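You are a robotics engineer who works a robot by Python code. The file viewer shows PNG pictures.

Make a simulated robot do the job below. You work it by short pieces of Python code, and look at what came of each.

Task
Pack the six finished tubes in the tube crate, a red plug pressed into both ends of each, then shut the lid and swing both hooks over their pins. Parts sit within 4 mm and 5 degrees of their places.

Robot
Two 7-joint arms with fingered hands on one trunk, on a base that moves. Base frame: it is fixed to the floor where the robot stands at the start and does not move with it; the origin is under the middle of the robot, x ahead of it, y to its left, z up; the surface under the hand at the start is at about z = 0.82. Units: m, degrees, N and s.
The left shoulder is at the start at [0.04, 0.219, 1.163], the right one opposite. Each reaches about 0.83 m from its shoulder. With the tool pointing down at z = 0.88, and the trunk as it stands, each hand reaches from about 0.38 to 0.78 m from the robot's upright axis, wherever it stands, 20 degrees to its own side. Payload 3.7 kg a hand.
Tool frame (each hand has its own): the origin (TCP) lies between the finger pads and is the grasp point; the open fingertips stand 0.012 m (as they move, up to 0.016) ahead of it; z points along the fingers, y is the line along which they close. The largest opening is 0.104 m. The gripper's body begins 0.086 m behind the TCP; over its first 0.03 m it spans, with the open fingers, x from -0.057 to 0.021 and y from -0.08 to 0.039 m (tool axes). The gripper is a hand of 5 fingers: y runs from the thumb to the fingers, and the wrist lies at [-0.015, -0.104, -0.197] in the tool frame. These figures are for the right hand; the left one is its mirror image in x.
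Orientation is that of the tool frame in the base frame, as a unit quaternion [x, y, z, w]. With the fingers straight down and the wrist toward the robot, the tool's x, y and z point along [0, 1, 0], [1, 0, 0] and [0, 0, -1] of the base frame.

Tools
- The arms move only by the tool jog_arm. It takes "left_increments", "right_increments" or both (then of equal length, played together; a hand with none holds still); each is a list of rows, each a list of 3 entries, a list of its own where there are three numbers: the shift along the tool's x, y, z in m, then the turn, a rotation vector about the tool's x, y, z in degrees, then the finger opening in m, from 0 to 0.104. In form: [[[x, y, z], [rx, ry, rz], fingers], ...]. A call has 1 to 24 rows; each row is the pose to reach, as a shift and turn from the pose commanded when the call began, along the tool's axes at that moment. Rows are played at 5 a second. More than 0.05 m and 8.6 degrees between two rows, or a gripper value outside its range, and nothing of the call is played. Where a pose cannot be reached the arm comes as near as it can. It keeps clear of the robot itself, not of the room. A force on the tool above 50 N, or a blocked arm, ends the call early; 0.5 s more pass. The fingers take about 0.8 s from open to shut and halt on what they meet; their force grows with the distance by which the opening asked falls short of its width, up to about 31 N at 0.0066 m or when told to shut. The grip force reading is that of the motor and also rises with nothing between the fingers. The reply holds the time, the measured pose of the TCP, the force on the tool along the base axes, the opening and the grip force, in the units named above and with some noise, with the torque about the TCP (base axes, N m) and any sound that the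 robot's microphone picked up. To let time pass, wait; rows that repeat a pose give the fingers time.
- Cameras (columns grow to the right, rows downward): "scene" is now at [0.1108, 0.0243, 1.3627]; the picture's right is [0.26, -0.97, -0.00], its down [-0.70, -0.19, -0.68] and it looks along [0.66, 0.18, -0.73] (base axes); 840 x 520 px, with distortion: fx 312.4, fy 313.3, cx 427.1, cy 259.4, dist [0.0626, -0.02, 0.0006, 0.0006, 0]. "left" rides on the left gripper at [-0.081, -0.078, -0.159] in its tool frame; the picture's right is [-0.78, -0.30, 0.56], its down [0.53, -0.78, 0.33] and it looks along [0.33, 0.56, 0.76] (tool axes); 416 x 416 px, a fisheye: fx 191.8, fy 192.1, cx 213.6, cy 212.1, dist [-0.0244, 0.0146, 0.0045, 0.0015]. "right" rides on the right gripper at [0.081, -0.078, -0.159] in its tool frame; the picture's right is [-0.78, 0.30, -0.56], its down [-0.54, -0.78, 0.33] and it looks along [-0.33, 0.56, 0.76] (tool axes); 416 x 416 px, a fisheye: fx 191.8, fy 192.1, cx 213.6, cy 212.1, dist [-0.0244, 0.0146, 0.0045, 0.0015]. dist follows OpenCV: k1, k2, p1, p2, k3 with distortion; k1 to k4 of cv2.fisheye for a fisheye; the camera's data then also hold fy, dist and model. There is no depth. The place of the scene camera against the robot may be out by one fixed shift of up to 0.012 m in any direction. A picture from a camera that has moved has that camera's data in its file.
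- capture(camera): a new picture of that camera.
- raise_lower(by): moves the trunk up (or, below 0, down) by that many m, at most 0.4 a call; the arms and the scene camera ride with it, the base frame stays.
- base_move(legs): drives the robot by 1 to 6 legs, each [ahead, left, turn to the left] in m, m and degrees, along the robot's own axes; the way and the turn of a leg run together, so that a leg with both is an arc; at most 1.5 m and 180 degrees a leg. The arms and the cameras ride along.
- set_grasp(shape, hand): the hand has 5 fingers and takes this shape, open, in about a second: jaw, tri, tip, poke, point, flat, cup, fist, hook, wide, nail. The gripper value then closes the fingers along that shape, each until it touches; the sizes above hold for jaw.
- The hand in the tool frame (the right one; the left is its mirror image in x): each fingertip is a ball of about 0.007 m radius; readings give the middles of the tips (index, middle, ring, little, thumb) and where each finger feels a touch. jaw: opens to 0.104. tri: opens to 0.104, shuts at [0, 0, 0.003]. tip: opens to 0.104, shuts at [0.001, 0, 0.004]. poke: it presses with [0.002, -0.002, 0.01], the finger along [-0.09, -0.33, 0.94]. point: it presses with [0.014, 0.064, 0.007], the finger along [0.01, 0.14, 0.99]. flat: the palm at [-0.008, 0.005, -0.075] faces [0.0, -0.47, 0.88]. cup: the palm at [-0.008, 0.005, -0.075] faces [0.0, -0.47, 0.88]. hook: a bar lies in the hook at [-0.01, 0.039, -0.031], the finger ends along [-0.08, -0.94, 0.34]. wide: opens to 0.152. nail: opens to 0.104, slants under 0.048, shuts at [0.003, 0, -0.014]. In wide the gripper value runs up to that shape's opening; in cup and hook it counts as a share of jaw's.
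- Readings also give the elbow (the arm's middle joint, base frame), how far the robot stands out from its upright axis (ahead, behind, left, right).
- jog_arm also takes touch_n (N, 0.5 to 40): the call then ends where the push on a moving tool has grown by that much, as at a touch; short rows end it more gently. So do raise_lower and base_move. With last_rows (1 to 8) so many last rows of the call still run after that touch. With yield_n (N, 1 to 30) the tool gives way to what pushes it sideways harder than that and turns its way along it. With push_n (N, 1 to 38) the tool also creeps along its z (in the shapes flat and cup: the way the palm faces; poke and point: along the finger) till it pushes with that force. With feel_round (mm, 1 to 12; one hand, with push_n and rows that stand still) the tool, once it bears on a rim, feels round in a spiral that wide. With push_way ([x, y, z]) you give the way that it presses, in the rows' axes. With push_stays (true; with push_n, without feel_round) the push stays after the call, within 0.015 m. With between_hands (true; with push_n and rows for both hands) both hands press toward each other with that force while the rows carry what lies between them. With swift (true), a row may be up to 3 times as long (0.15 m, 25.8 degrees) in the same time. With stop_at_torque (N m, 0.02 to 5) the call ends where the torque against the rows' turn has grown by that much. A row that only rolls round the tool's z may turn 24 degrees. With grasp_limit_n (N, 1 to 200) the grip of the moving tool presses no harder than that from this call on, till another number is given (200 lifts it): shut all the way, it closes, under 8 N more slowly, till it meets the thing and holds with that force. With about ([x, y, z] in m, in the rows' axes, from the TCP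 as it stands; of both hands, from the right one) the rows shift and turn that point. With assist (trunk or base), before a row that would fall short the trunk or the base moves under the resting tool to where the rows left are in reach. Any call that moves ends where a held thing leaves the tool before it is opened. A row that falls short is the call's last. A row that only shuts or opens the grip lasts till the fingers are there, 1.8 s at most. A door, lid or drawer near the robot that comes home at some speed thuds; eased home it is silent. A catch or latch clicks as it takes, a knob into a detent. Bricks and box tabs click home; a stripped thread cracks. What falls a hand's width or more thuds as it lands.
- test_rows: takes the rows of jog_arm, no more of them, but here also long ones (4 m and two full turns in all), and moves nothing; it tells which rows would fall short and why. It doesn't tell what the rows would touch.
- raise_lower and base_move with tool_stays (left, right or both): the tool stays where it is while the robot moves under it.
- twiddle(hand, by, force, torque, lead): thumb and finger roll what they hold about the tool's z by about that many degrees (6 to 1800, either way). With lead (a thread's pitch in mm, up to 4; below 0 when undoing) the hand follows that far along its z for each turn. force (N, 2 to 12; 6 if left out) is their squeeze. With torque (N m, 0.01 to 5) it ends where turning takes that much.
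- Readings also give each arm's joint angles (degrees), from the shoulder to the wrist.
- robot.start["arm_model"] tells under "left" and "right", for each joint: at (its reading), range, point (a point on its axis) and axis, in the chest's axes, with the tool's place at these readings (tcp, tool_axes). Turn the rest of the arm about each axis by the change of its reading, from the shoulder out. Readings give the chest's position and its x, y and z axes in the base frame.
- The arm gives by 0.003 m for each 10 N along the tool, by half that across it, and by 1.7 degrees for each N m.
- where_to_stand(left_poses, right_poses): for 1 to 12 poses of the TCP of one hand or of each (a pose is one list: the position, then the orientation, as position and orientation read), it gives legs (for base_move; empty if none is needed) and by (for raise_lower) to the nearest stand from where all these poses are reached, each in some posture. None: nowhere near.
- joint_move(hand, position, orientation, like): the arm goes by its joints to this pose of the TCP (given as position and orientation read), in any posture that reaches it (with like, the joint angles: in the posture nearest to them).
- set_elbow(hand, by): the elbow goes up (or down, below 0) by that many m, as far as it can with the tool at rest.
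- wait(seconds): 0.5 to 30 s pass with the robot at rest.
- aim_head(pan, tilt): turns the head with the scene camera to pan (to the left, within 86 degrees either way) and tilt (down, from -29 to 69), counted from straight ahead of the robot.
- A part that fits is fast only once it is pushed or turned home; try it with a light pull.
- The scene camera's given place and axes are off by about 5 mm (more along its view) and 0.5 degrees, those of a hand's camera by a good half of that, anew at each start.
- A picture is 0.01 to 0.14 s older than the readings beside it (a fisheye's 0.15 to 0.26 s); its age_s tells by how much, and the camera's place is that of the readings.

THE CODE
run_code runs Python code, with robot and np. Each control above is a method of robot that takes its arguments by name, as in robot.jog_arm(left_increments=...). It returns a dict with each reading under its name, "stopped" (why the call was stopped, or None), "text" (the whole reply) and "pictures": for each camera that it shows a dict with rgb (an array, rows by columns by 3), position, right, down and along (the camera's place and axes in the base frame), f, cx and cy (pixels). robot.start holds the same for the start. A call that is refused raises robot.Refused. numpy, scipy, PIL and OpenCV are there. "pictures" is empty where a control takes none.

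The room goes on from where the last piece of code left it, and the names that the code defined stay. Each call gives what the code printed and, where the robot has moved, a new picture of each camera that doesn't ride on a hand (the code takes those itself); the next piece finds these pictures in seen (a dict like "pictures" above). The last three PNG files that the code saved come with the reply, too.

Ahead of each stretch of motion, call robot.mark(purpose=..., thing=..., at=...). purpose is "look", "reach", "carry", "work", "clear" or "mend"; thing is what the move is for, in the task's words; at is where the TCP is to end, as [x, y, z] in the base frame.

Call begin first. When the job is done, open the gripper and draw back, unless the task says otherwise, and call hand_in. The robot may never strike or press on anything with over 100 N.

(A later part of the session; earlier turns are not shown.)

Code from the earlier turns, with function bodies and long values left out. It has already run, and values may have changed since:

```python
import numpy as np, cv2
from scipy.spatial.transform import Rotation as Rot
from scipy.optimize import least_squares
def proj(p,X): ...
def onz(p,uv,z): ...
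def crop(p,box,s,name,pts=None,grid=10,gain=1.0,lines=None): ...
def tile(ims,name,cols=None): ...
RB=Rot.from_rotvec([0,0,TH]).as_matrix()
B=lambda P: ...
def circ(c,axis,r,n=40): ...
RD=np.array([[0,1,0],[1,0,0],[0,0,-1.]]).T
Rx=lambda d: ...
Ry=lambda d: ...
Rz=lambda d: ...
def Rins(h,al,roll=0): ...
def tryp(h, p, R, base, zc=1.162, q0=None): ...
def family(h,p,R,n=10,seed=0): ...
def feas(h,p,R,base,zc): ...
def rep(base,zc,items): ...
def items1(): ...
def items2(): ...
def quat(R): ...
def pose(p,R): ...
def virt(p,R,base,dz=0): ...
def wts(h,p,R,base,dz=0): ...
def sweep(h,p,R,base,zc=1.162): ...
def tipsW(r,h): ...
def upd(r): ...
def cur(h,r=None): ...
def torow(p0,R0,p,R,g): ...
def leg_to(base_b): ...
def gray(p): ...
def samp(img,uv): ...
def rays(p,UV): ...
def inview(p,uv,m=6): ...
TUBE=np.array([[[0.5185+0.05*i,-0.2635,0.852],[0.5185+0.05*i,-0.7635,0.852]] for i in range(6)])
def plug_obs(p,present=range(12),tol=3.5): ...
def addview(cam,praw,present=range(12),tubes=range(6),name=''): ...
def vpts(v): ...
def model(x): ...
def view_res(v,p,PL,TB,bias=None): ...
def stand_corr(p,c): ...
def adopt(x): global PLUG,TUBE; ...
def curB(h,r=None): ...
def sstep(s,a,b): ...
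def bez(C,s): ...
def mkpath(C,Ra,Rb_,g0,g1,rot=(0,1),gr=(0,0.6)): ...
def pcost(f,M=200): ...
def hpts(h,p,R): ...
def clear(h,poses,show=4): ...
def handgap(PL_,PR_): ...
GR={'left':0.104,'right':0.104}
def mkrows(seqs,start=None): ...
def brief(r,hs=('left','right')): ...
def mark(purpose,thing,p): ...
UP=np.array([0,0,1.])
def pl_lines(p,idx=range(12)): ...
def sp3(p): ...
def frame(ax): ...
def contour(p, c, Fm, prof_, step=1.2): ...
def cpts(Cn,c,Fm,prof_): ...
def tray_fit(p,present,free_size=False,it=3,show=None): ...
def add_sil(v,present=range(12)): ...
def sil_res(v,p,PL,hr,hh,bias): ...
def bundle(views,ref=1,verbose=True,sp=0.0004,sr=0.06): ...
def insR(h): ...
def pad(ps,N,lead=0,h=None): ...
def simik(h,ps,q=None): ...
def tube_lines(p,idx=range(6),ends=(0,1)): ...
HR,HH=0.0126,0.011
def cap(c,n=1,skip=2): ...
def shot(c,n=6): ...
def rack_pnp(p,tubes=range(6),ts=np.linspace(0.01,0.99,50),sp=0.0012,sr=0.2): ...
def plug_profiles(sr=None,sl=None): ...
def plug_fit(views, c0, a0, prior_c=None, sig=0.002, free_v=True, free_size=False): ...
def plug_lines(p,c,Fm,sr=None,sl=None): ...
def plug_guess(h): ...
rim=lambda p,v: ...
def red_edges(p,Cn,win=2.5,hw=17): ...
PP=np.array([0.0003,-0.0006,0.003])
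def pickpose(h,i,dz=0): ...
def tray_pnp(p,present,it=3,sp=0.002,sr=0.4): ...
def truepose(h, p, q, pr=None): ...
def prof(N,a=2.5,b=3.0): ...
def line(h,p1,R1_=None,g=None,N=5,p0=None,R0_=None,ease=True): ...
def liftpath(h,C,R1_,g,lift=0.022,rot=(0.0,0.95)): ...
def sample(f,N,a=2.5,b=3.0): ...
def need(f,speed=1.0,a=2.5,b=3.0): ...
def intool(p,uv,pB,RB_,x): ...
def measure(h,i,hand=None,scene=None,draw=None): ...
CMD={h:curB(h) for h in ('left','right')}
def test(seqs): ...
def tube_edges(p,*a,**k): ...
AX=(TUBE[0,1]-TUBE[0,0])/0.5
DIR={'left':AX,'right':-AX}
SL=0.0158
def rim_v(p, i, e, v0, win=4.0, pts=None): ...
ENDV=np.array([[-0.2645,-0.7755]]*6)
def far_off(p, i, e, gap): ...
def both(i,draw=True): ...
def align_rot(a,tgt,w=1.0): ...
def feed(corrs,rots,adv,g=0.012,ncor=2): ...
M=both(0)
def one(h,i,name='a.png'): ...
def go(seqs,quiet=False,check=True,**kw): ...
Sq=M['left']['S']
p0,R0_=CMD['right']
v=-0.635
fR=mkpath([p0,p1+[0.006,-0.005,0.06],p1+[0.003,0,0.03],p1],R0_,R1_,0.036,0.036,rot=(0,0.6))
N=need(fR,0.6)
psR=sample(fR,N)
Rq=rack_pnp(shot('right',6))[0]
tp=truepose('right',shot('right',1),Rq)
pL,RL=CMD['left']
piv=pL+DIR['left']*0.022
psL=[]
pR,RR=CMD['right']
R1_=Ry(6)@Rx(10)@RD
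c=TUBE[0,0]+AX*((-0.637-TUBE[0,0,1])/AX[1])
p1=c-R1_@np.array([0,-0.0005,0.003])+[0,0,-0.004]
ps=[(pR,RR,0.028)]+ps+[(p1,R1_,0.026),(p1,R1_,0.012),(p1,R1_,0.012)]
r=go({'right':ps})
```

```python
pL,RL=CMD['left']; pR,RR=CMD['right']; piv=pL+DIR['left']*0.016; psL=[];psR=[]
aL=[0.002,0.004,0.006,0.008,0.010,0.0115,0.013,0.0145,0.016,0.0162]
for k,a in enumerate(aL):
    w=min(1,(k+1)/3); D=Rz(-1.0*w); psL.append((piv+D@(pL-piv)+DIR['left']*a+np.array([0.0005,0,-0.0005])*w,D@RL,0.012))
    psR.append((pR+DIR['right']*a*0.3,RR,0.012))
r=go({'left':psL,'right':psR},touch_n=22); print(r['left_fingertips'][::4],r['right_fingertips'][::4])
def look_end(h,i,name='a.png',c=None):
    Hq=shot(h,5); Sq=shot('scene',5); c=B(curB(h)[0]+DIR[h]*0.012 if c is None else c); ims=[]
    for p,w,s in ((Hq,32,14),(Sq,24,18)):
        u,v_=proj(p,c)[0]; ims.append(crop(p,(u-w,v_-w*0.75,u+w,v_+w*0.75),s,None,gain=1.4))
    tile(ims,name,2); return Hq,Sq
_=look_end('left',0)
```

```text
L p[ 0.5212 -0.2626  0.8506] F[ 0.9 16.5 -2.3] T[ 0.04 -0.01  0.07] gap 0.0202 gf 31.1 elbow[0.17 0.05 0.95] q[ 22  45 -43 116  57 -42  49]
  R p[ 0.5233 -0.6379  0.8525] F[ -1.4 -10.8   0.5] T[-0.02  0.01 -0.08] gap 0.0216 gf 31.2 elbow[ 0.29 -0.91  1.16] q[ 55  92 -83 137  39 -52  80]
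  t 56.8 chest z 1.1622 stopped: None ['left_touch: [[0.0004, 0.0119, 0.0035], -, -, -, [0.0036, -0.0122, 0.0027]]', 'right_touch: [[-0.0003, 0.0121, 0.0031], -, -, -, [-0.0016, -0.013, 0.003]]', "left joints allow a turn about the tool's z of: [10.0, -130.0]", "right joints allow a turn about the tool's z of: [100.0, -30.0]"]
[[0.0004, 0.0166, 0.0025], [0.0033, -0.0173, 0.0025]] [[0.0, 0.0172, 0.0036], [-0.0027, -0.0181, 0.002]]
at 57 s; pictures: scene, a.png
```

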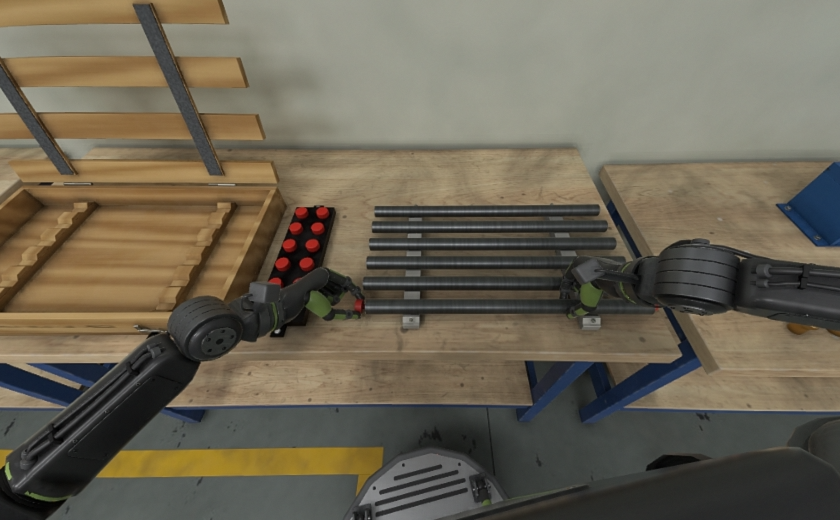

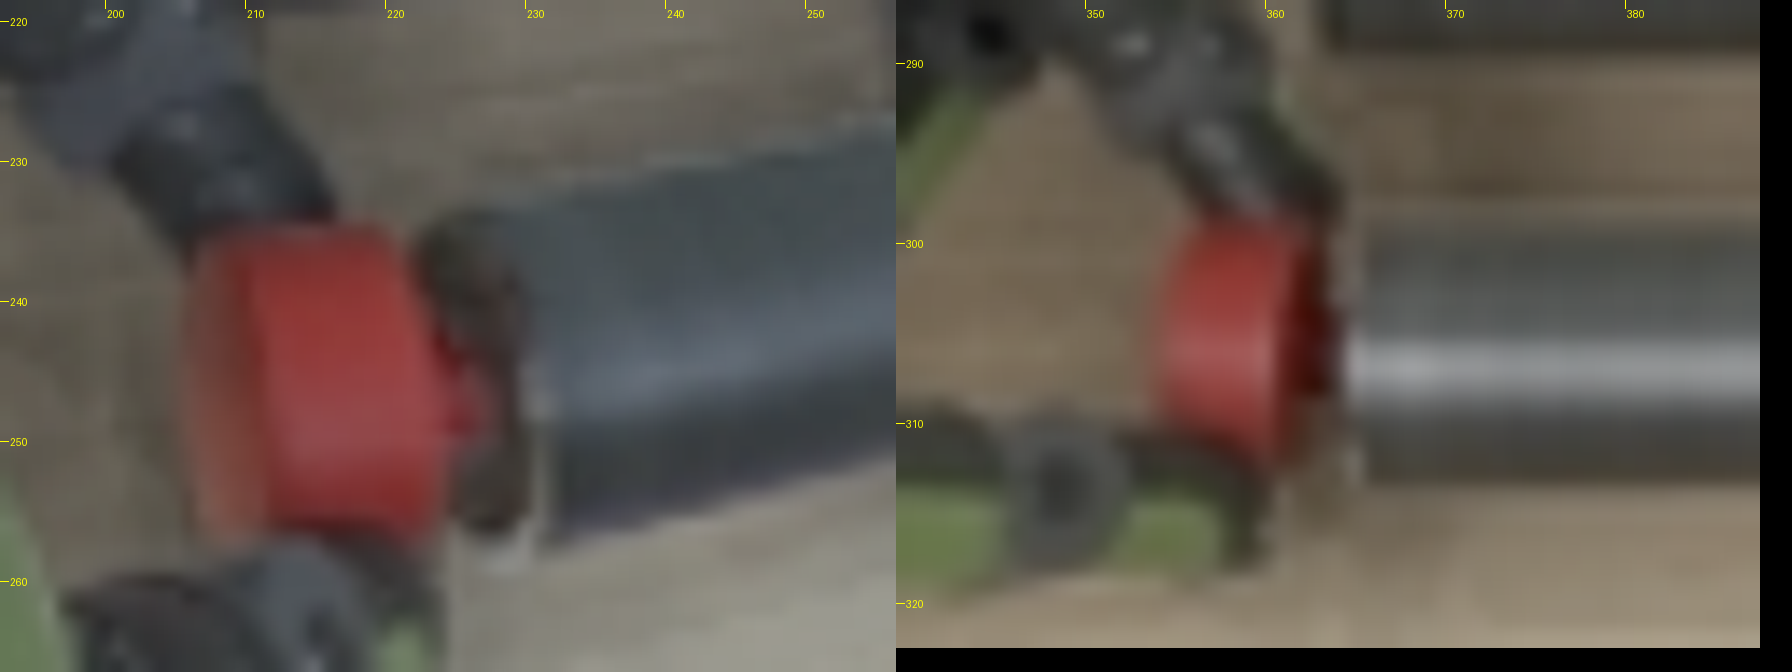

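```python
pL,RL=CMD['left']; pR,RR=CMD['right']; piv=pL+DIR['left']*0.008; psL=[];psR=[]
aL=[0.0015,0.003,0.0045,0.006,0.0075,0.009,0.010,0.0102]
for k,a in enumerate(aL):
    w=min(1,(k+1)/3); D=Rz(4.0*w); psL.append((piv+D@(pL-piv)+DIR['left']*a+np.array([0.0,0,-0.0005])*w,D@RL,0.012))
    psR.append((pR+DIR['right']*a*0.4,RR,0.012))
r=go({'left':psL,'right':psR},touch_n=13); print(r['left_fingertips'][::4],r['right_fingertips'][::4])
_=look_end('left',0)
```

```text
L p[ 0.5212 -0.2703  0.8515] F[ 0.6 19.3 -1. ] T[0.04 0.12 0.16] gap 0.0207 gf 31.2 elbow[0.17 0.04 0.94] q[ 19  42 -42 119  47 -45  58]
  R p[ 0.5242 -0.6355  0.8521] F[ -3.3 -13.6   4.1] T[-0.03  0.01 -0.05] gap 0.0212 gf 31.0 elbow[ 0.29 -0.91  1.16] q[ 55  92 -83 137  39 -52  80]
  t 58.6 chest z 1.1628 stopped: None ['left_touch: [[0.0006, 0.0126, 0.0033], -, -, -, [0.0039, -0.0114, 0.002]]', 'right_touch: [[0.0008, 0.0121, 0.0034], -, -, -, [-0.0024, -0.0122, 0.0032]]', "left joints allow a turn about the tool's z of: [20.0, -130.0]", "right joints allow a turn about the tool's z of: [100.0, -30.0]", 'heard: snap']
[[0.0004, 0.0166, 0.0025], [0.005, -0.0174, 0.0018]] [[0.0, 0.0172, 0.0036], [-0.0032, -0.0176, 0.0019]]
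at 59 s; pictures: scene, a.png
```

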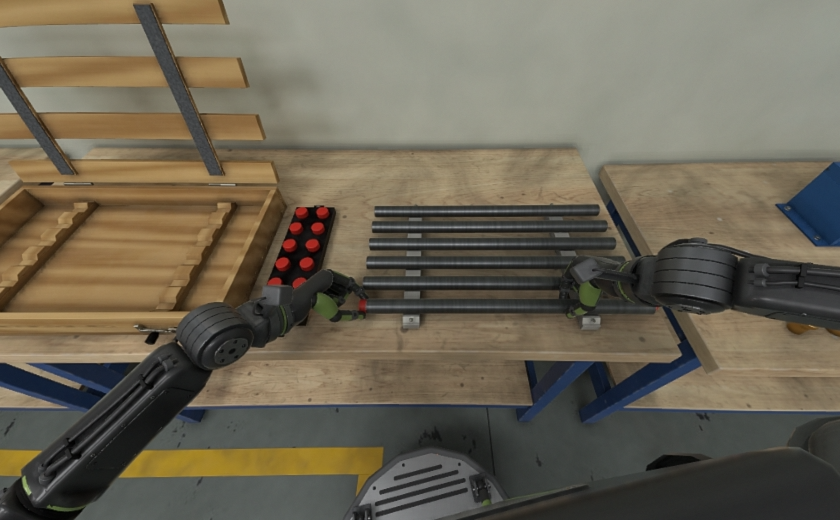

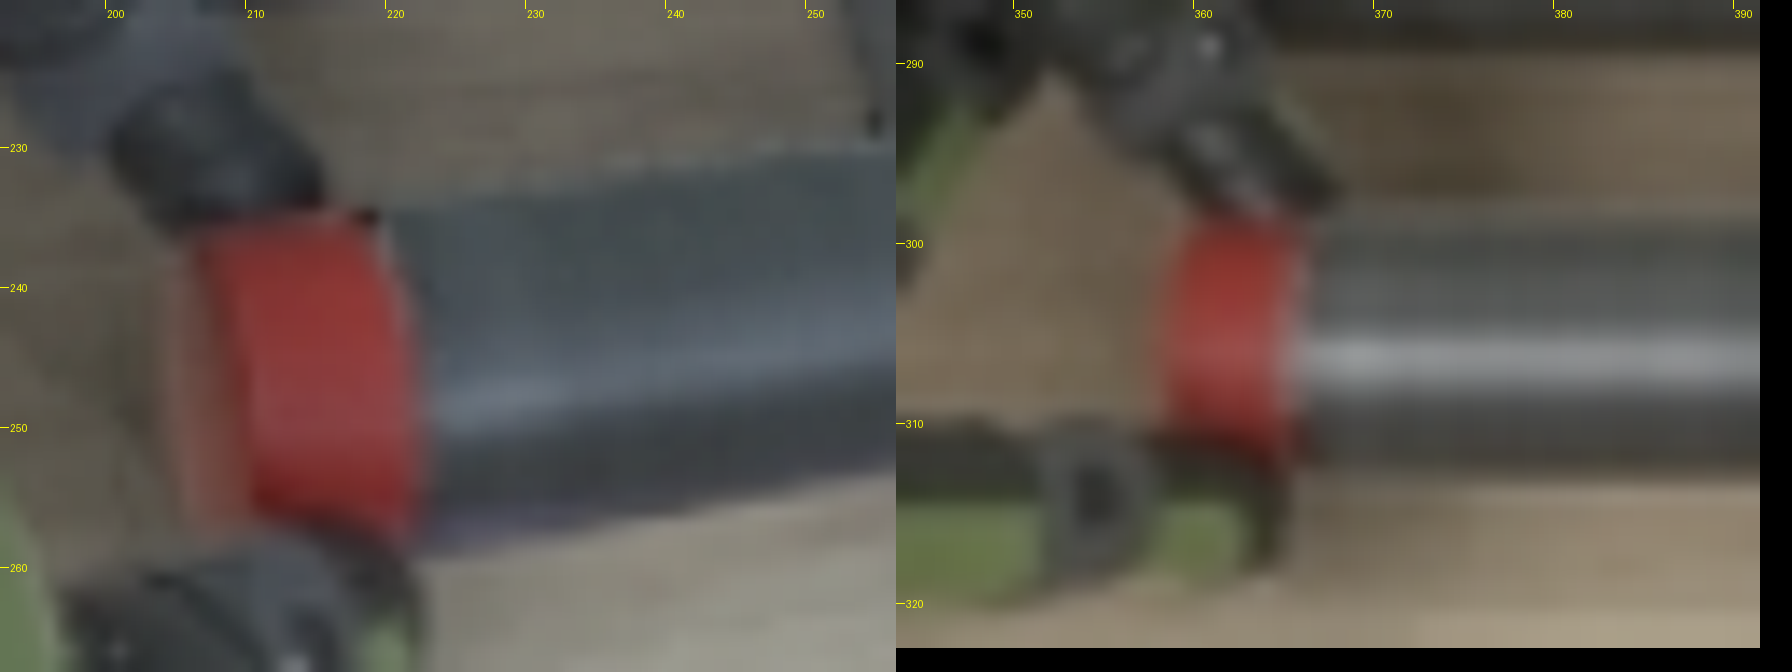

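```python
pL,RL=CMD['left']; pR,RR=CMD['right']; print(pL,pR)
RLn=insR('left')
psL=[]
for a,w in ((0.005,0.3),(0.010,0.6),(0.012,1),(0.014,1),(0.017,1),(0.020,1),(0.0225,1),(0.0235,1),(0.0236,1)):
    psL.append((pL-DIR['left']*a+np.array([0,0,0.0008])*w,Rot.from_rotvec(Rot.from_matrix(RLn@RL.T).as_rotvec()*w*0.8).as_matrix()@RL,0.012))
psR=[(pR+np.array(d),RR,g) for d,g in (([0,-0.002,0],0.012),([0,-0.004,0],0.012),([0,-0.004,0],0.031),([0,-0.004,0.001],0.033),([0,-0.005,0.010],0.033),([0,-0.008,0.025],0.036),([0,-0.014,0.04],0.038),([0,-0.02,0.048],0.04),([0,-0.022,0.05],0.04))]
mark('work','red plug (light pull)',psL[-1][0])
r=go({'left':psL,'right':psR})
Hq,Sq=look_end('left',0)
Sq=rack_pnp(Sq)[0]; print([round(rim_v(Sq,j,1,-0.7745),4) for j in range(6)])
crop(Sq,(625,280,685,330),15,'b.png',gain=1.6)
```

```text
[ 0.5193 -0.28    0.8485] [ 0.5218 -0.6286  0.8502]
  L p[ 0.5204 -0.2611  0.8509] F[ 3.  -5.4 -4.4] T[0.01 0.02 0.06] gap 0.021 gf 31.5 elbow[0.17 0.06 0.95] q[ 21  45 -43 117  56 -42  51]
  R p[ 0.5233 -0.6522  0.9037] F[ 0.8 -0.4  0.6] T[ 0.    0.01 -0.03] gap 0.0418 gf 0.1 elbow[ 0.26 -0.92  1.18] q[ 59  99 -76 140  54 -53  70]
  t 61.6 chest z 1.1636 stopped: None ['left_touch: [[-0.0012, 0.0127, 0.003], -, -, -, [0.0019, -0.0114, 0.0019]]', "left joints allow a turn about the tool's z of: [10.0, -130.0]", "right joints allow a turn about the tool's z of: [100.0, -30.0]"]
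[nan, np.float64(-0.7759), np.float64(-0.776), np.float64(-0.7741), np.float64(-0.7752), np.float64(-0.7755)]
at 62 s; pictures: scene, a.png, b.png
```

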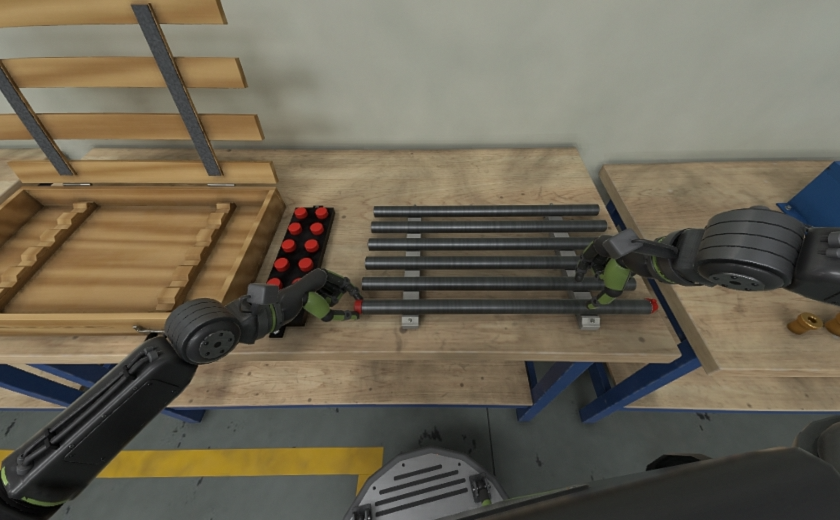

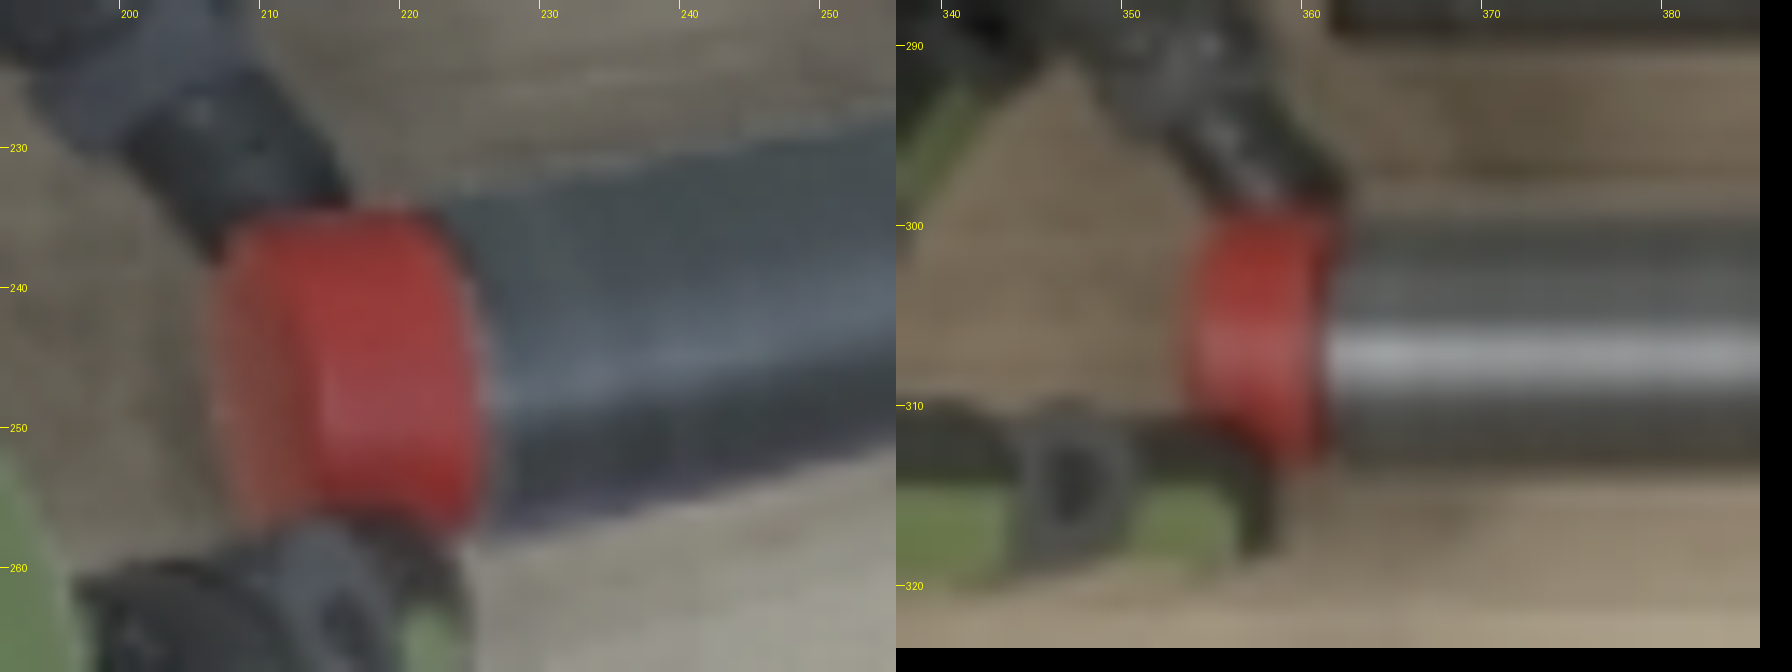

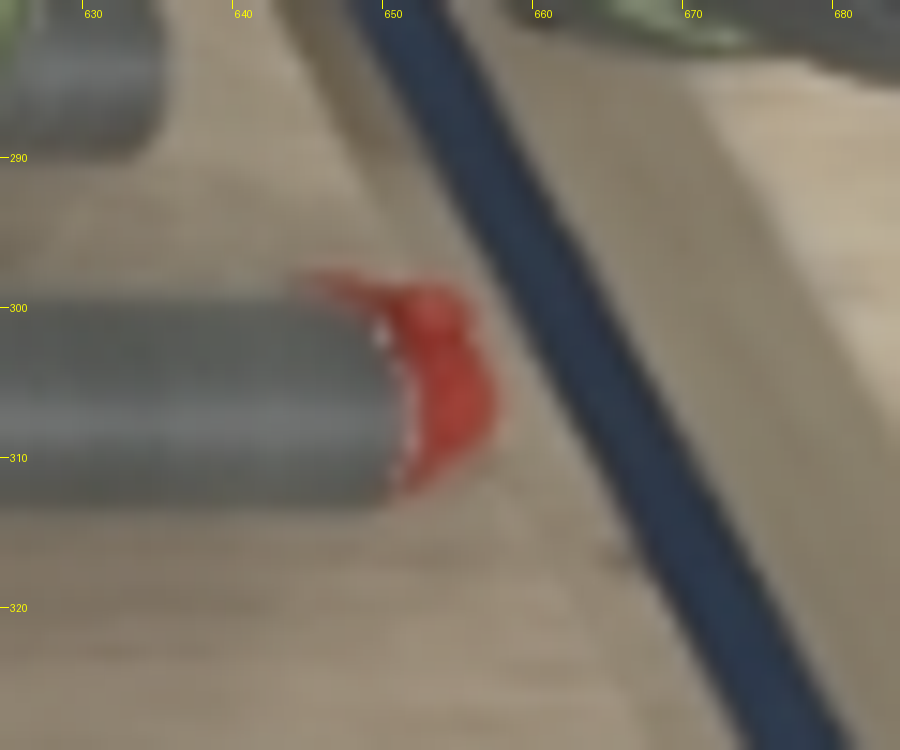

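```python
g0=onz(Sq,(653,300.5),0.8465)@RB; print('dropped plug',g0)
DP=np.array([g0[0],g0[1],0.8227+HH])
RP=Rx(47)@RD
p0,R0_=CMD['right']; pg=DP+[0,0.0017,-0.0045]-RP@PP; p1=pg+[0,-0.018,0.036]
fR=mkpath([p0,p0+[0.005,-0.05,0.02],p1+[0,-0.005,0.04],p1],R0_,RP,0.04,0.04,rot=(0,0.85))
N=need(fR,0.9); psR=sample(fR,N); print(N,pg,clear('right',psR))
pL,RL=CMD['left']; psL=pad([(pL+[0.0005,-0.003,-0.001],RL,0.012),(pL+[0.001,-0.0045,-0.0015],RL,0.03)],N)
# reach check for the later pose, shank first with the hand over the tube
RI=Rx(-43)@RD; q=simik('right',line('right',TUBE[0,1]+[0,-0.04,0.0],RI,p0=pg+[0,0,0.04],R0_=RP,N=12,ease=False),simik('right',psR)[-1,:7]); print(q[::2].round(2),q[-1].round(2))
mark('mend','red plug that fell',pg)
r=go({'right':psR,'left':psL})
Rq=rack_pnp(shot('right',6))[0]; Sq=rack_pnp(shot('scene',6))[0]
Fm=frame([0,0,1]); ims=[]
for p,w,s in ((Rq,32,14),(Sq,24,18)):
    u,v_=proj(p,B(DP))[0]; ims.append(crop(p,(u-w,v_-w*0.75,u+w,v_+w*0.75),s,None,gain=1.4,lines=plug_lines(p,B(DP),Fm)))
tile(ims,'a.png')
```

```text
dropped plug [ 0.5382 -0.802   0.8465]
9 [ 0.5388 -0.8027  0.831 ] [(('index', 'tubes'), (24.6, 0)), (('thumb', 'tubes'), (27.0, 4)), (('thumb', 'table'), (31.7, 8)), (('index', 'table'), (32.7, 8))]
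[[ 106.82  116.8  -126.55   99.29  131.96  -39.89  -20.39    0.      0.16   -0.92    1.11]
 [  88.56  114.89 -113.41  109.99  110.99  -28.24   -3.98    0.      0.16   -0.92    1.16]
 [  71.34  113.04 -100.7   119.76   70.27  -25.02   32.42    0.      0.18   -0.92    1.19]
 [  72.02  110.32 -101.02  127.97   40.07  -40.11   54.04    0.      0.19   -0.92    1.19]
 [  67.68  103.73 -100.13  133.73   23.1   -58.66   63.32    0.      0.23   -0.92    1.18]
 [  60.36   94.04  -98.3   136.08   12.13  -79.01   65.95    0.      0.28   -0.92    1.16]] [ 56.53  88.62 -97.52 135.76   7.66 -88.98  65.26   0.     0.3   -0.91   1.15]
  R p[ 0.5397 -0.8258  0.8695] F[ 0.   0.7 -0.3] T[-0.01  0.02  0.  ] gap 0.0419 gf 0.1 elbow[ 0.18 -0.92  1.12] q[ 105  113 -129   89  152  -46  -34]
  L p[ 0.5224 -0.2634  0.8517] F[0.5 0.3 0.4] T[ 0.02 -0.    0.  ] gap 0.0308 gf 0.2 elbow[0.17 0.05 0.95] q[ 21  45 -43 117  55 -42  51]
  t 64.2 chest z 1.1634 stopped: None ["left joints allow a turn about the tool's z of: [20.0, -130.0]", "right joints allow a turn about the tool's z of: [160.0, -20.0]"]
at 64 s; pictures: scene, a.png
```

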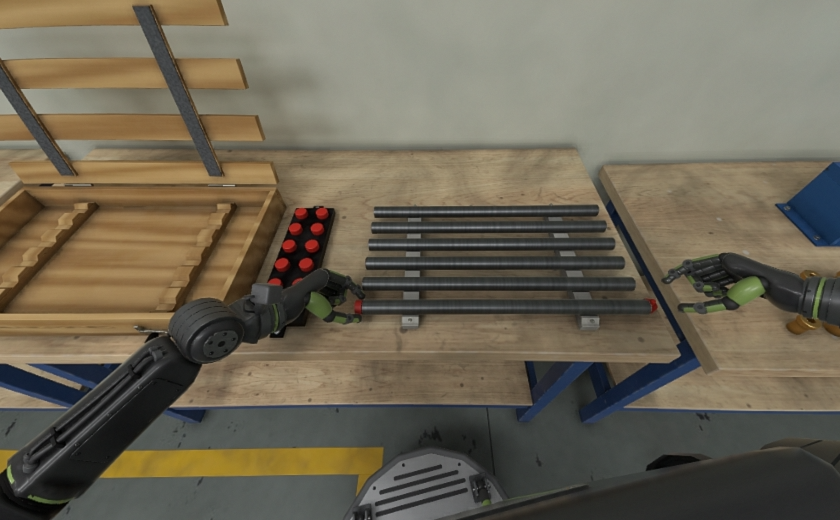

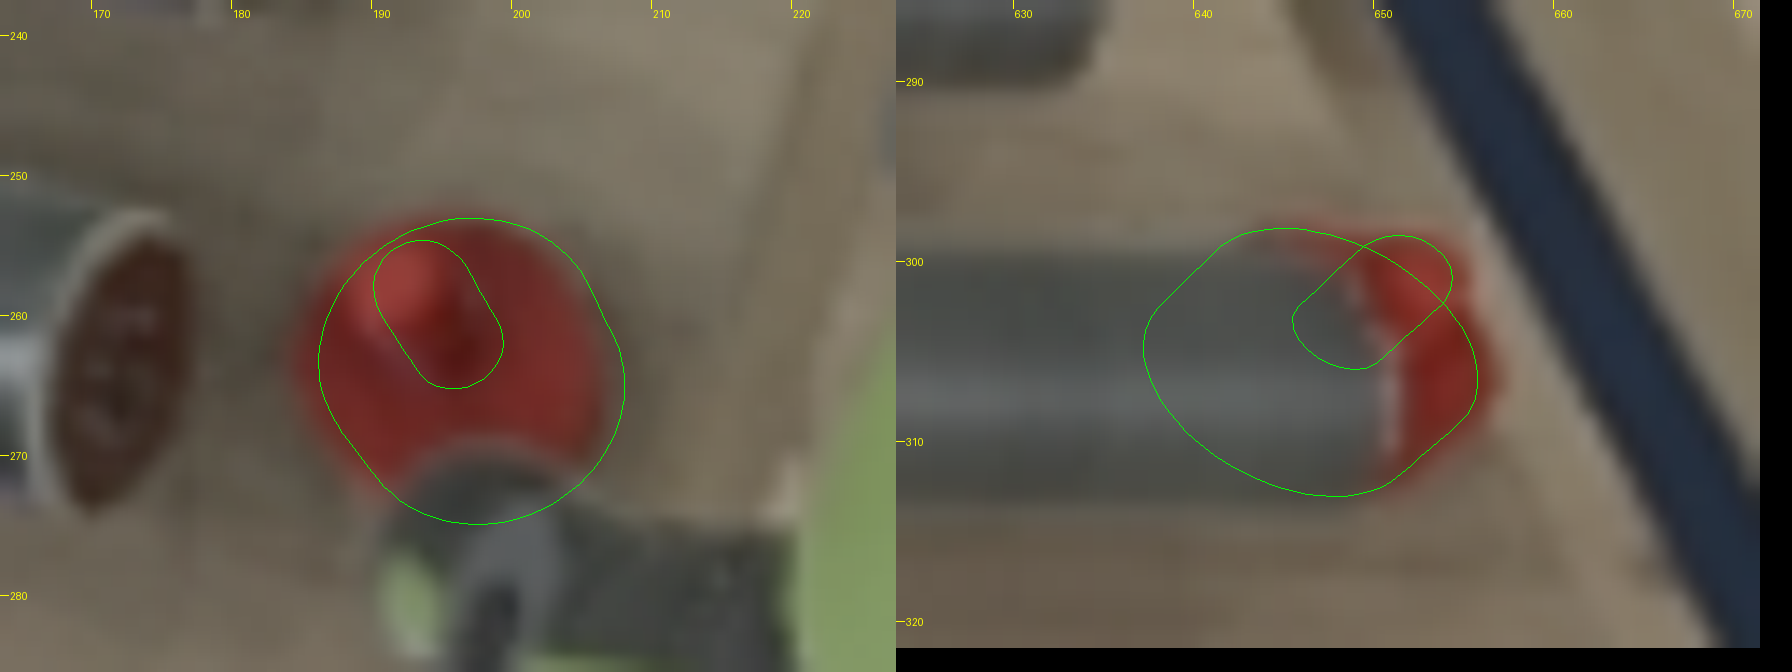

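```python
def stand_fit(views,c0,sz=0.001):
    x=np.zeros(3); pr=[(-HH,HR),(0,HR)]; Fm=np.eye(3)
    for it in range(4):
        obs=[(p,)+red_edges(p,contour(p,B(c0+x),Fm,pr,step=0.8),win=[4,2.5,1.5,1.2][it]) for p in views]
        def res(x):
            r=np.concatenate([(((proj(p,cpts(Cn,B(c0+x),Fm,pr))-uv)*Cn[:,7:9]).sum(1)+0.1)/0.4 for p,Cn,uv in obs if len(Cn)]); r=np.sign(r)*np.sqrt(np.log1p(r*r))
            return np.r_[r,x[2]/sz]
        x=least_squares(res,x,x_scale=0.001).x
    return c0+x,[len(o[1]) for o in obs]
DP[2]=0.824+HH
print(stand_fit([Rq],DP,1e-5),stand_fit([Sq],DP,1e-5),stand_fit([Rq,Sq],DP,0.003))
tp=truepose('right',shot('right',1),Rq); print('true',tp[0],tp[2],'cmd',CMD['right'][0],np.degrees(Rot.from_matrix(tp[1]@RP.T).as_rotvec()))
print([round(float(rim_v(Rq,j,1,-0.777)),4) for j in range(6)])
```

```text
(array([ 0.5371, -0.8008,  0.835 ]), [68]) (array([ 0.5388, -0.804 ,  0.835 ]), [29]) (array([ 0.5366, -0.8015,  0.8364]), [68, 22])
true [ 0.5394 -0.8268  0.8714] [-0.1935 -0.2128 -0.2746] cmd [ 0.5388 -0.8207  0.867 ] [-0.6207 -0.2802 -0.5601]
[nan, -0.7755, -0.7755, -0.776, -0.7757, -0.7755]
at 64 s; pictures: none, as the robot has not moved
```

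```python
CMD['right']=(tp[0],tp[1])
DP=np.array([0.5369,-0.8011,0.836])
pg=DP+[0,0.0017,-0.005]-RP@PP; p0,R0_=CMD['right']
fR=mkpath([p0,pg+[0,-0.004,0.014],pg],R0_,RP,0.04,0.038)
r=go({'right':sample(fR,7,1.5,2.5)},touch_n=3); print(pg,r['right_fingertips'][::4])
Rp=shot('right',6); Rq=rack_pnp(Rp)[0]; tp=truepose('right',Rp,Rq); c,n=stand_fit([Rq],DP,1e-5)
tips=tp[0]+np.array(r['right_fingertips'])[[0,4]]@tp[1].T
print('true',tp[0],'plug',c,n,'pinch line - plug',(tips.mean(0)-c)*1000)
crop(Rq,(170,215,250,295),11,'a.png',gain=1.5,lines=plug_lines(Rq,B(c),np.eye(3))+[proj(Rq,circ(B(t),Rq['along'],0.006)) for t in tips])
```

```text
R p[ 0.5373 -0.7993  0.8303] F[-0.4  0.7  1.2] T[0.02 0.03 0.03] gap 0.0393 gf 0.0 elbow[ 0.18 -0.91  1.09] q[ 118  116 -143   90  146  -43  -34]
  t 66.8 chest z 1.1632 stopped: None ['right_touch: [[-0.0052, 0.0272, 0.011], -, -, -, [-0.0048, -0.0297, 0.0123]]', "right joints allow a turn about the tool's z of: [190.0, -50.0]"]
[ 0.5375 -0.8018  0.8328] [[0.0004, 0.0255, 0.0045], [-0.0001, -0.027, 0.0025]]
true [ 0.5377 -0.7997  0.8327] plug [ 0.5368 -0.8018  0.836 ] [87] pinch line - plug [ 0.1076  4.7699 -5.5291]
at 67 s; pictures: scene, a.png
```

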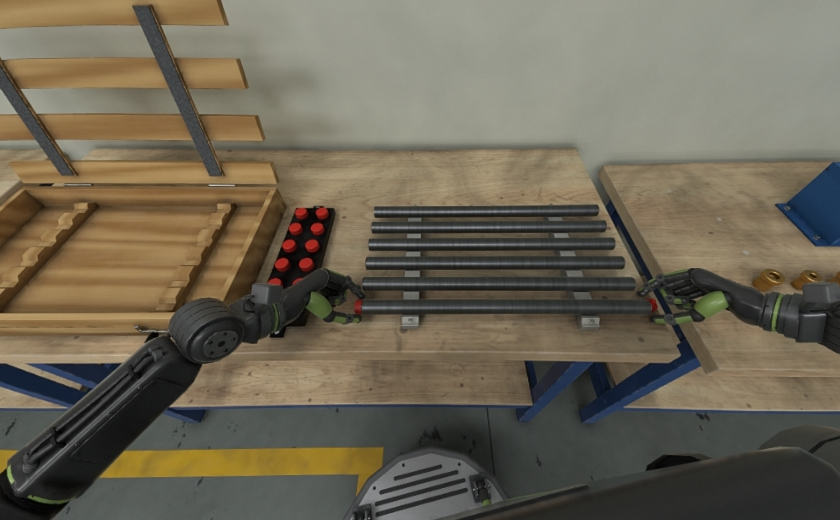

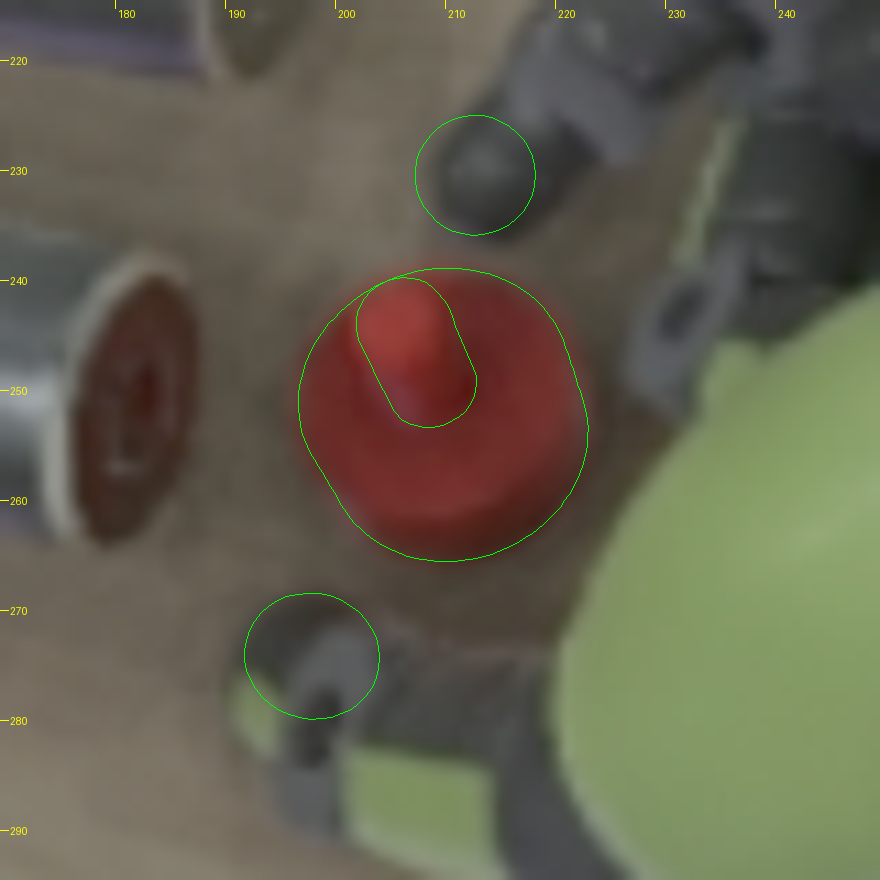

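```python
p0,R0_=CMD['right']; p1=p0+[0.0003,-0.002,0.001]
r=go({'right':[(p1,R0_,0.034),(p1,R0_,0.027),(p1,R0_,0.012),(p1,R0_,0.012)]}); print(r['right_fingertips'][::4])
Rp=shot('right',6); Rq=rack_pnp(Rp)[0]; tp=truepose('right',Rp,Rq); c,n=stand_fit([Rq],DP-[0,0,0.001],1e-5)
tips=tp[0]+np.array(r['right_fingertips'])[[0,4]]@tp[1].T
print('true',tp[0],'plug',c,n,'pinch line - plug',(tips.mean(0)-c)*1000)
crop(Rq,(170,215,250,295),11,'a.png',gain=1.5,lines=plug_lines(Rq,B(c),np.eye(3))+[proj(Rq,circ(B(t),Rq['along'],0.006)) for t in tips])
```

```text
R p[ 0.5373 -0.8019  0.8311] F[ 0.4  0.1 -0.1] T[-0.    0.03 -0.01] gap 0.0233 gf 19.8 elbow[ 0.18 -0.91  1.09] q[ 118  116 -142   89  146  -43  -34]
  t 68.3 chest z 1.1632 stopped: None ['left_mean force: [-0.14, -0.03, -0.19]', 'right_mean force: [0.15, -0.1, 0.1]', 'right_touch: [[0.0023, 0.0127, 0.0035], -, -, -, [0.0018, -0.0118, 0.0029]]', "right joints allow a turn about the tool's z of: [180.0, -50.0]"]
[[0.0012, 0.017, 0.0025], [0.0015, -0.0166, 0.0018]]
true [ 0.5369 -0.8026  0.8325] plug [ 0.537  -0.7998  0.835 ] [69] pinch line - plug [ 0.0146 -0.2958 -3.0107]
at 68 s; pictures: scene, a.png
```

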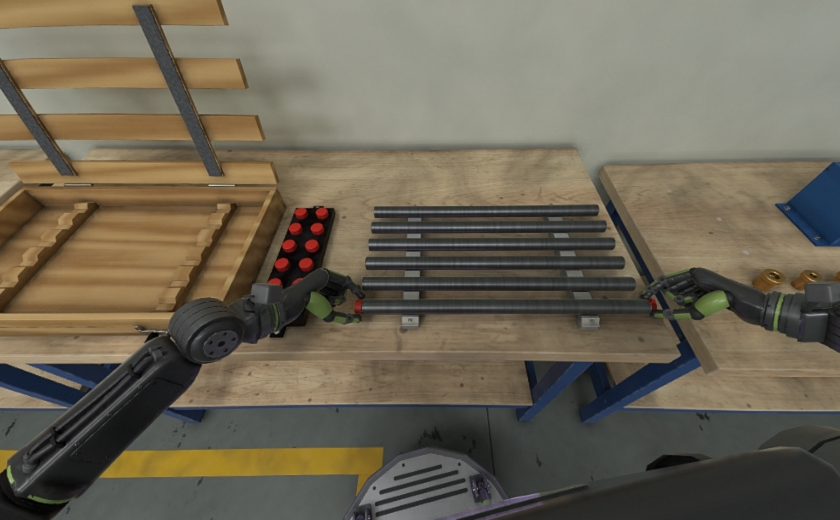

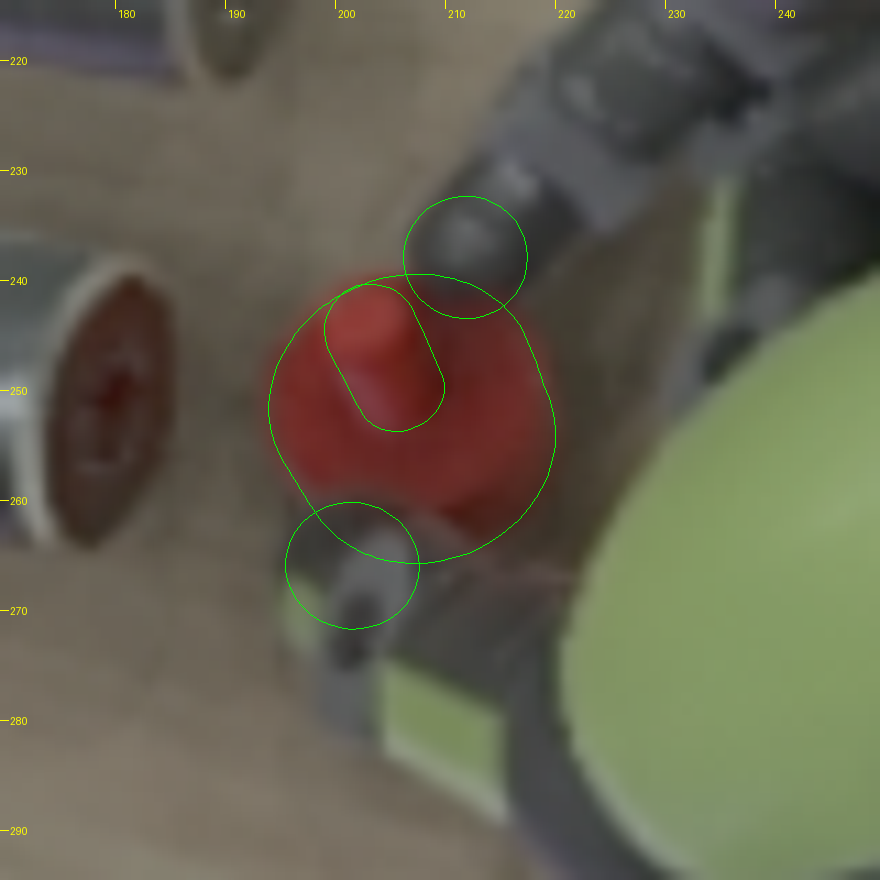

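```python
p0,R0_=CMD['right']; p1=p0+[0.0,0.003,-0.0004]
r=go({'right':[(p0,R0_,0.031),(p1,R0_,0.031),(p1,R0_,0.027),(p1,R0_,0.012),(p1,R0_,0.012)]},grasp_limit_n=8); print(r['right_fingertips'][::4])
Rp=shot('right',6); Rq=rack_pnp(Rp)[0]; tp=truepose('right',Rp,Rq); c,n=stand_fit([Rq],DP-[0,0,0.001],1e-5)
tips=tp[0]+np.array(r['right_fingertips'])[[0,4]]@tp[1].T
print('true',tp[0],'plug',c,n,'pinch line - plug',(tips.mean(0)-c)*1000)
crop(Rq,(170,215,250,295),11,'a.png',gain=1.5,lines=plug_lines(Rq,B(c),np.eye(3))+[proj(Rq,circ(B(t),Rq['along'],0.006)) for t in tips])
```

```text
R p[ 0.5382 -0.7977  0.831 ] F[-0.6  0.2  0.3] T[-0.01 -0.01  0.01] gap 0.0247 gf 7.6 elbow[ 0.18 -0.91  1.09] q[ 118  116 -143   90  146  -43  -34]
  t 70.4 chest z 1.1632 stopped: None ['left_mean force: [0.25, 0.06, 0.53]', 'right_mean force: [0.02, 0.03, 0.15]', 'right_touch: [[0.0002, 0.0134, 0.0035], -, -, -, [0.0002, -0.0123, 0.0021]]', "right joints allow a turn about the tool's z of: [190.0, -50.0]"]
[[0.0002, 0.0175, 0.0037], [0.0002, -0.0185, 0.0018]]
true [ 0.5376 -0.798   0.8332] plug [ 0.537  -0.8009  0.835 ] [64] pinch line - plug [ 0.1045  5.0806 -3.5235]
at 70 s; pictures: scene, a.png
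```

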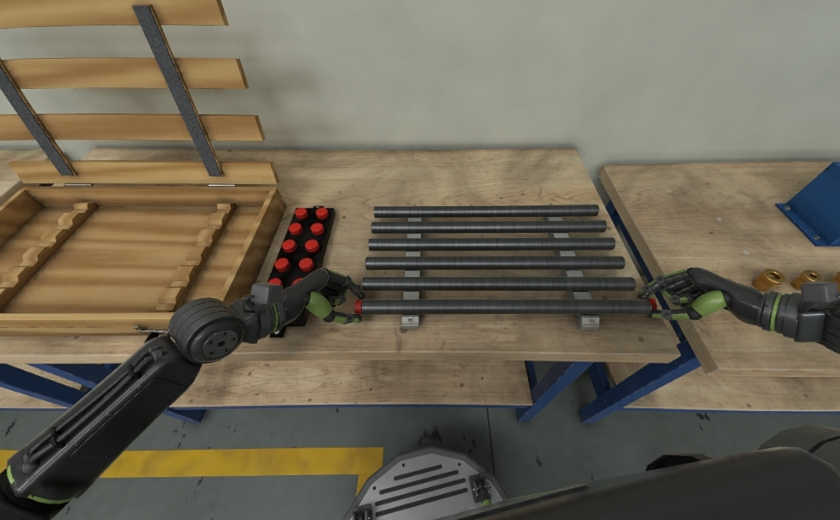

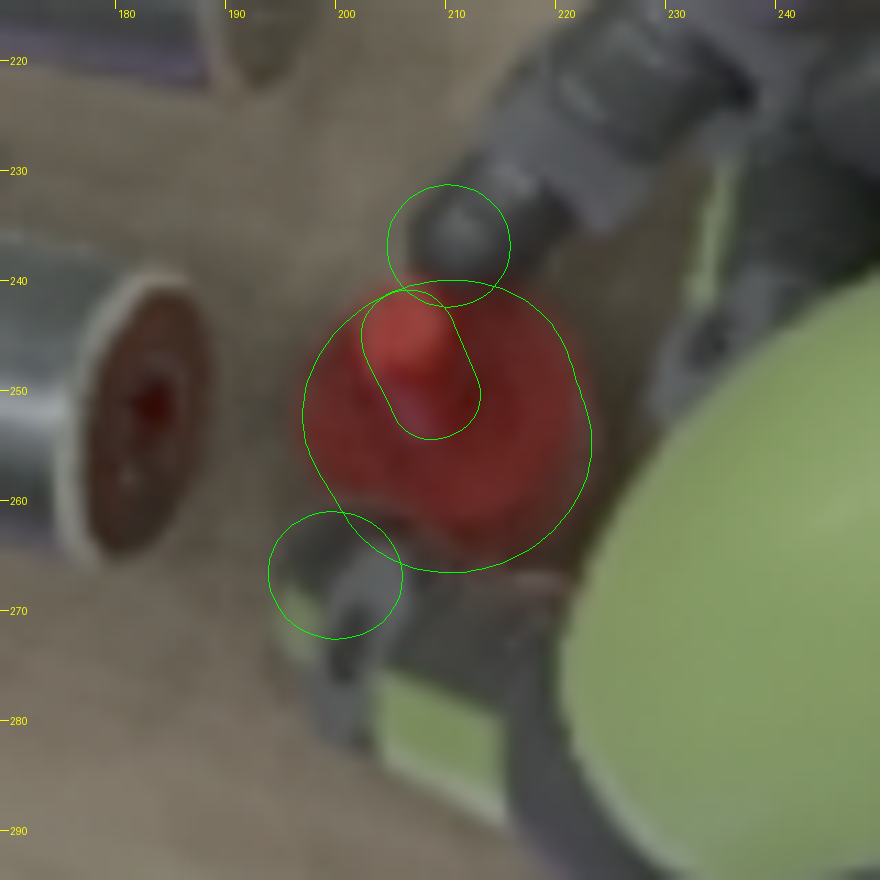

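```python
CMD['right']=(tp[0],tp[1])
HELD={}
HELD['right']=(tp[1].T@(c-tp[0]),tp[1].T@UP); print(HELD)
def plug_guess(h):
    p,R=curB(h); return p+R@HELD[h][0],R@HELD[h][1]
def place_plug(h,R,c): return c-R@HELD[h][0]
p0,R0_=CMD['right']; R1_=Rot.from_rotvec(align_rot(Rx(-90)@UP,DIR['right'])).as_matrix()@Rx(-90)@R0_
ENDV[0]=[-0.270,-0.780]
def axpt(i,v): return TUBE[i,0]+AX*((v-TUBE[i,0,1])/AX[1])
p1=place_plug('right',R1_,axpt(0,-0.780-0.0215)); print(p1)
fR=mkpath([p0+[0,-0.001,0.010],p0+[0,-0.008,0.06],p1+[0,-0.012,0.05],p1+[0,-0.002,0.02],p1],R0_,R1_,0.012,0.012,rot=(0.04,0.8))
N=need(fR,0.95,1.5); psR=[(p0+[0,0,0.003],R0_,0.012),(p0+[0,-0.001,0.010],R0_,0.012)]+sample(fR,N,1.5)
print(len(psR),[np.round(p+R@(HELD['right'][0]+HELD['right'][1]*SL),3).tolist() for p,R,g in psR[::2]])
mark('mend','red plug that fell',p1)
r=go({'right':psR})
M['right']=one('right',0)
```

```text
{'right': (array([-0.0007, -0.0006, -0.0034]), array([ 0.7353, -0.0024, -0.6778]))}
[ 0.5222 -0.8033  0.8484]
17 [[0.537, -0.801, 0.854], [0.537, -0.803, 0.873], [0.534, -0.803, 0.892], [0.531, -0.8, 0.898], [0.528, -0.798, 0.898], [0.525, -0.795, 0.893], [0.523, -0.791, 0.883], [0.522, -0.788, 0.868], [0.522, -0.786, 0.851]]
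  R p[ 0.5219 -0.8019  0.8472] F[ 0.1 -0.   1.4] T[ 0.01 -0.01 -0.01] gap 0.0235 gf 8.1 elbow[ 0.31 -0.91  1.15] q[  66   89 -108  136    7  -88   66]
  t 74.2 chest z 1.1651 stopped: None ['right_touch: [[-0.0005, 0.0131, 0.0026], -, -, -, [0.0005, -0.0122, 0.0022]]', "right joints allow a turn about the tool's z of: [30.0, -250.0]"]
right: guess [-0.3 -1.2] | head [0.  0.2] tip [-0.8  0.3] axis [-4.3  0.8] | stereo head [0.  0.2] tip [-0.8  0.3] | faces [    nan -0.7716 -0.7709     nan     nan     nan] gap 20.6 dv 7.5 n 26
at 74 s; pictures: scene, a.png
```

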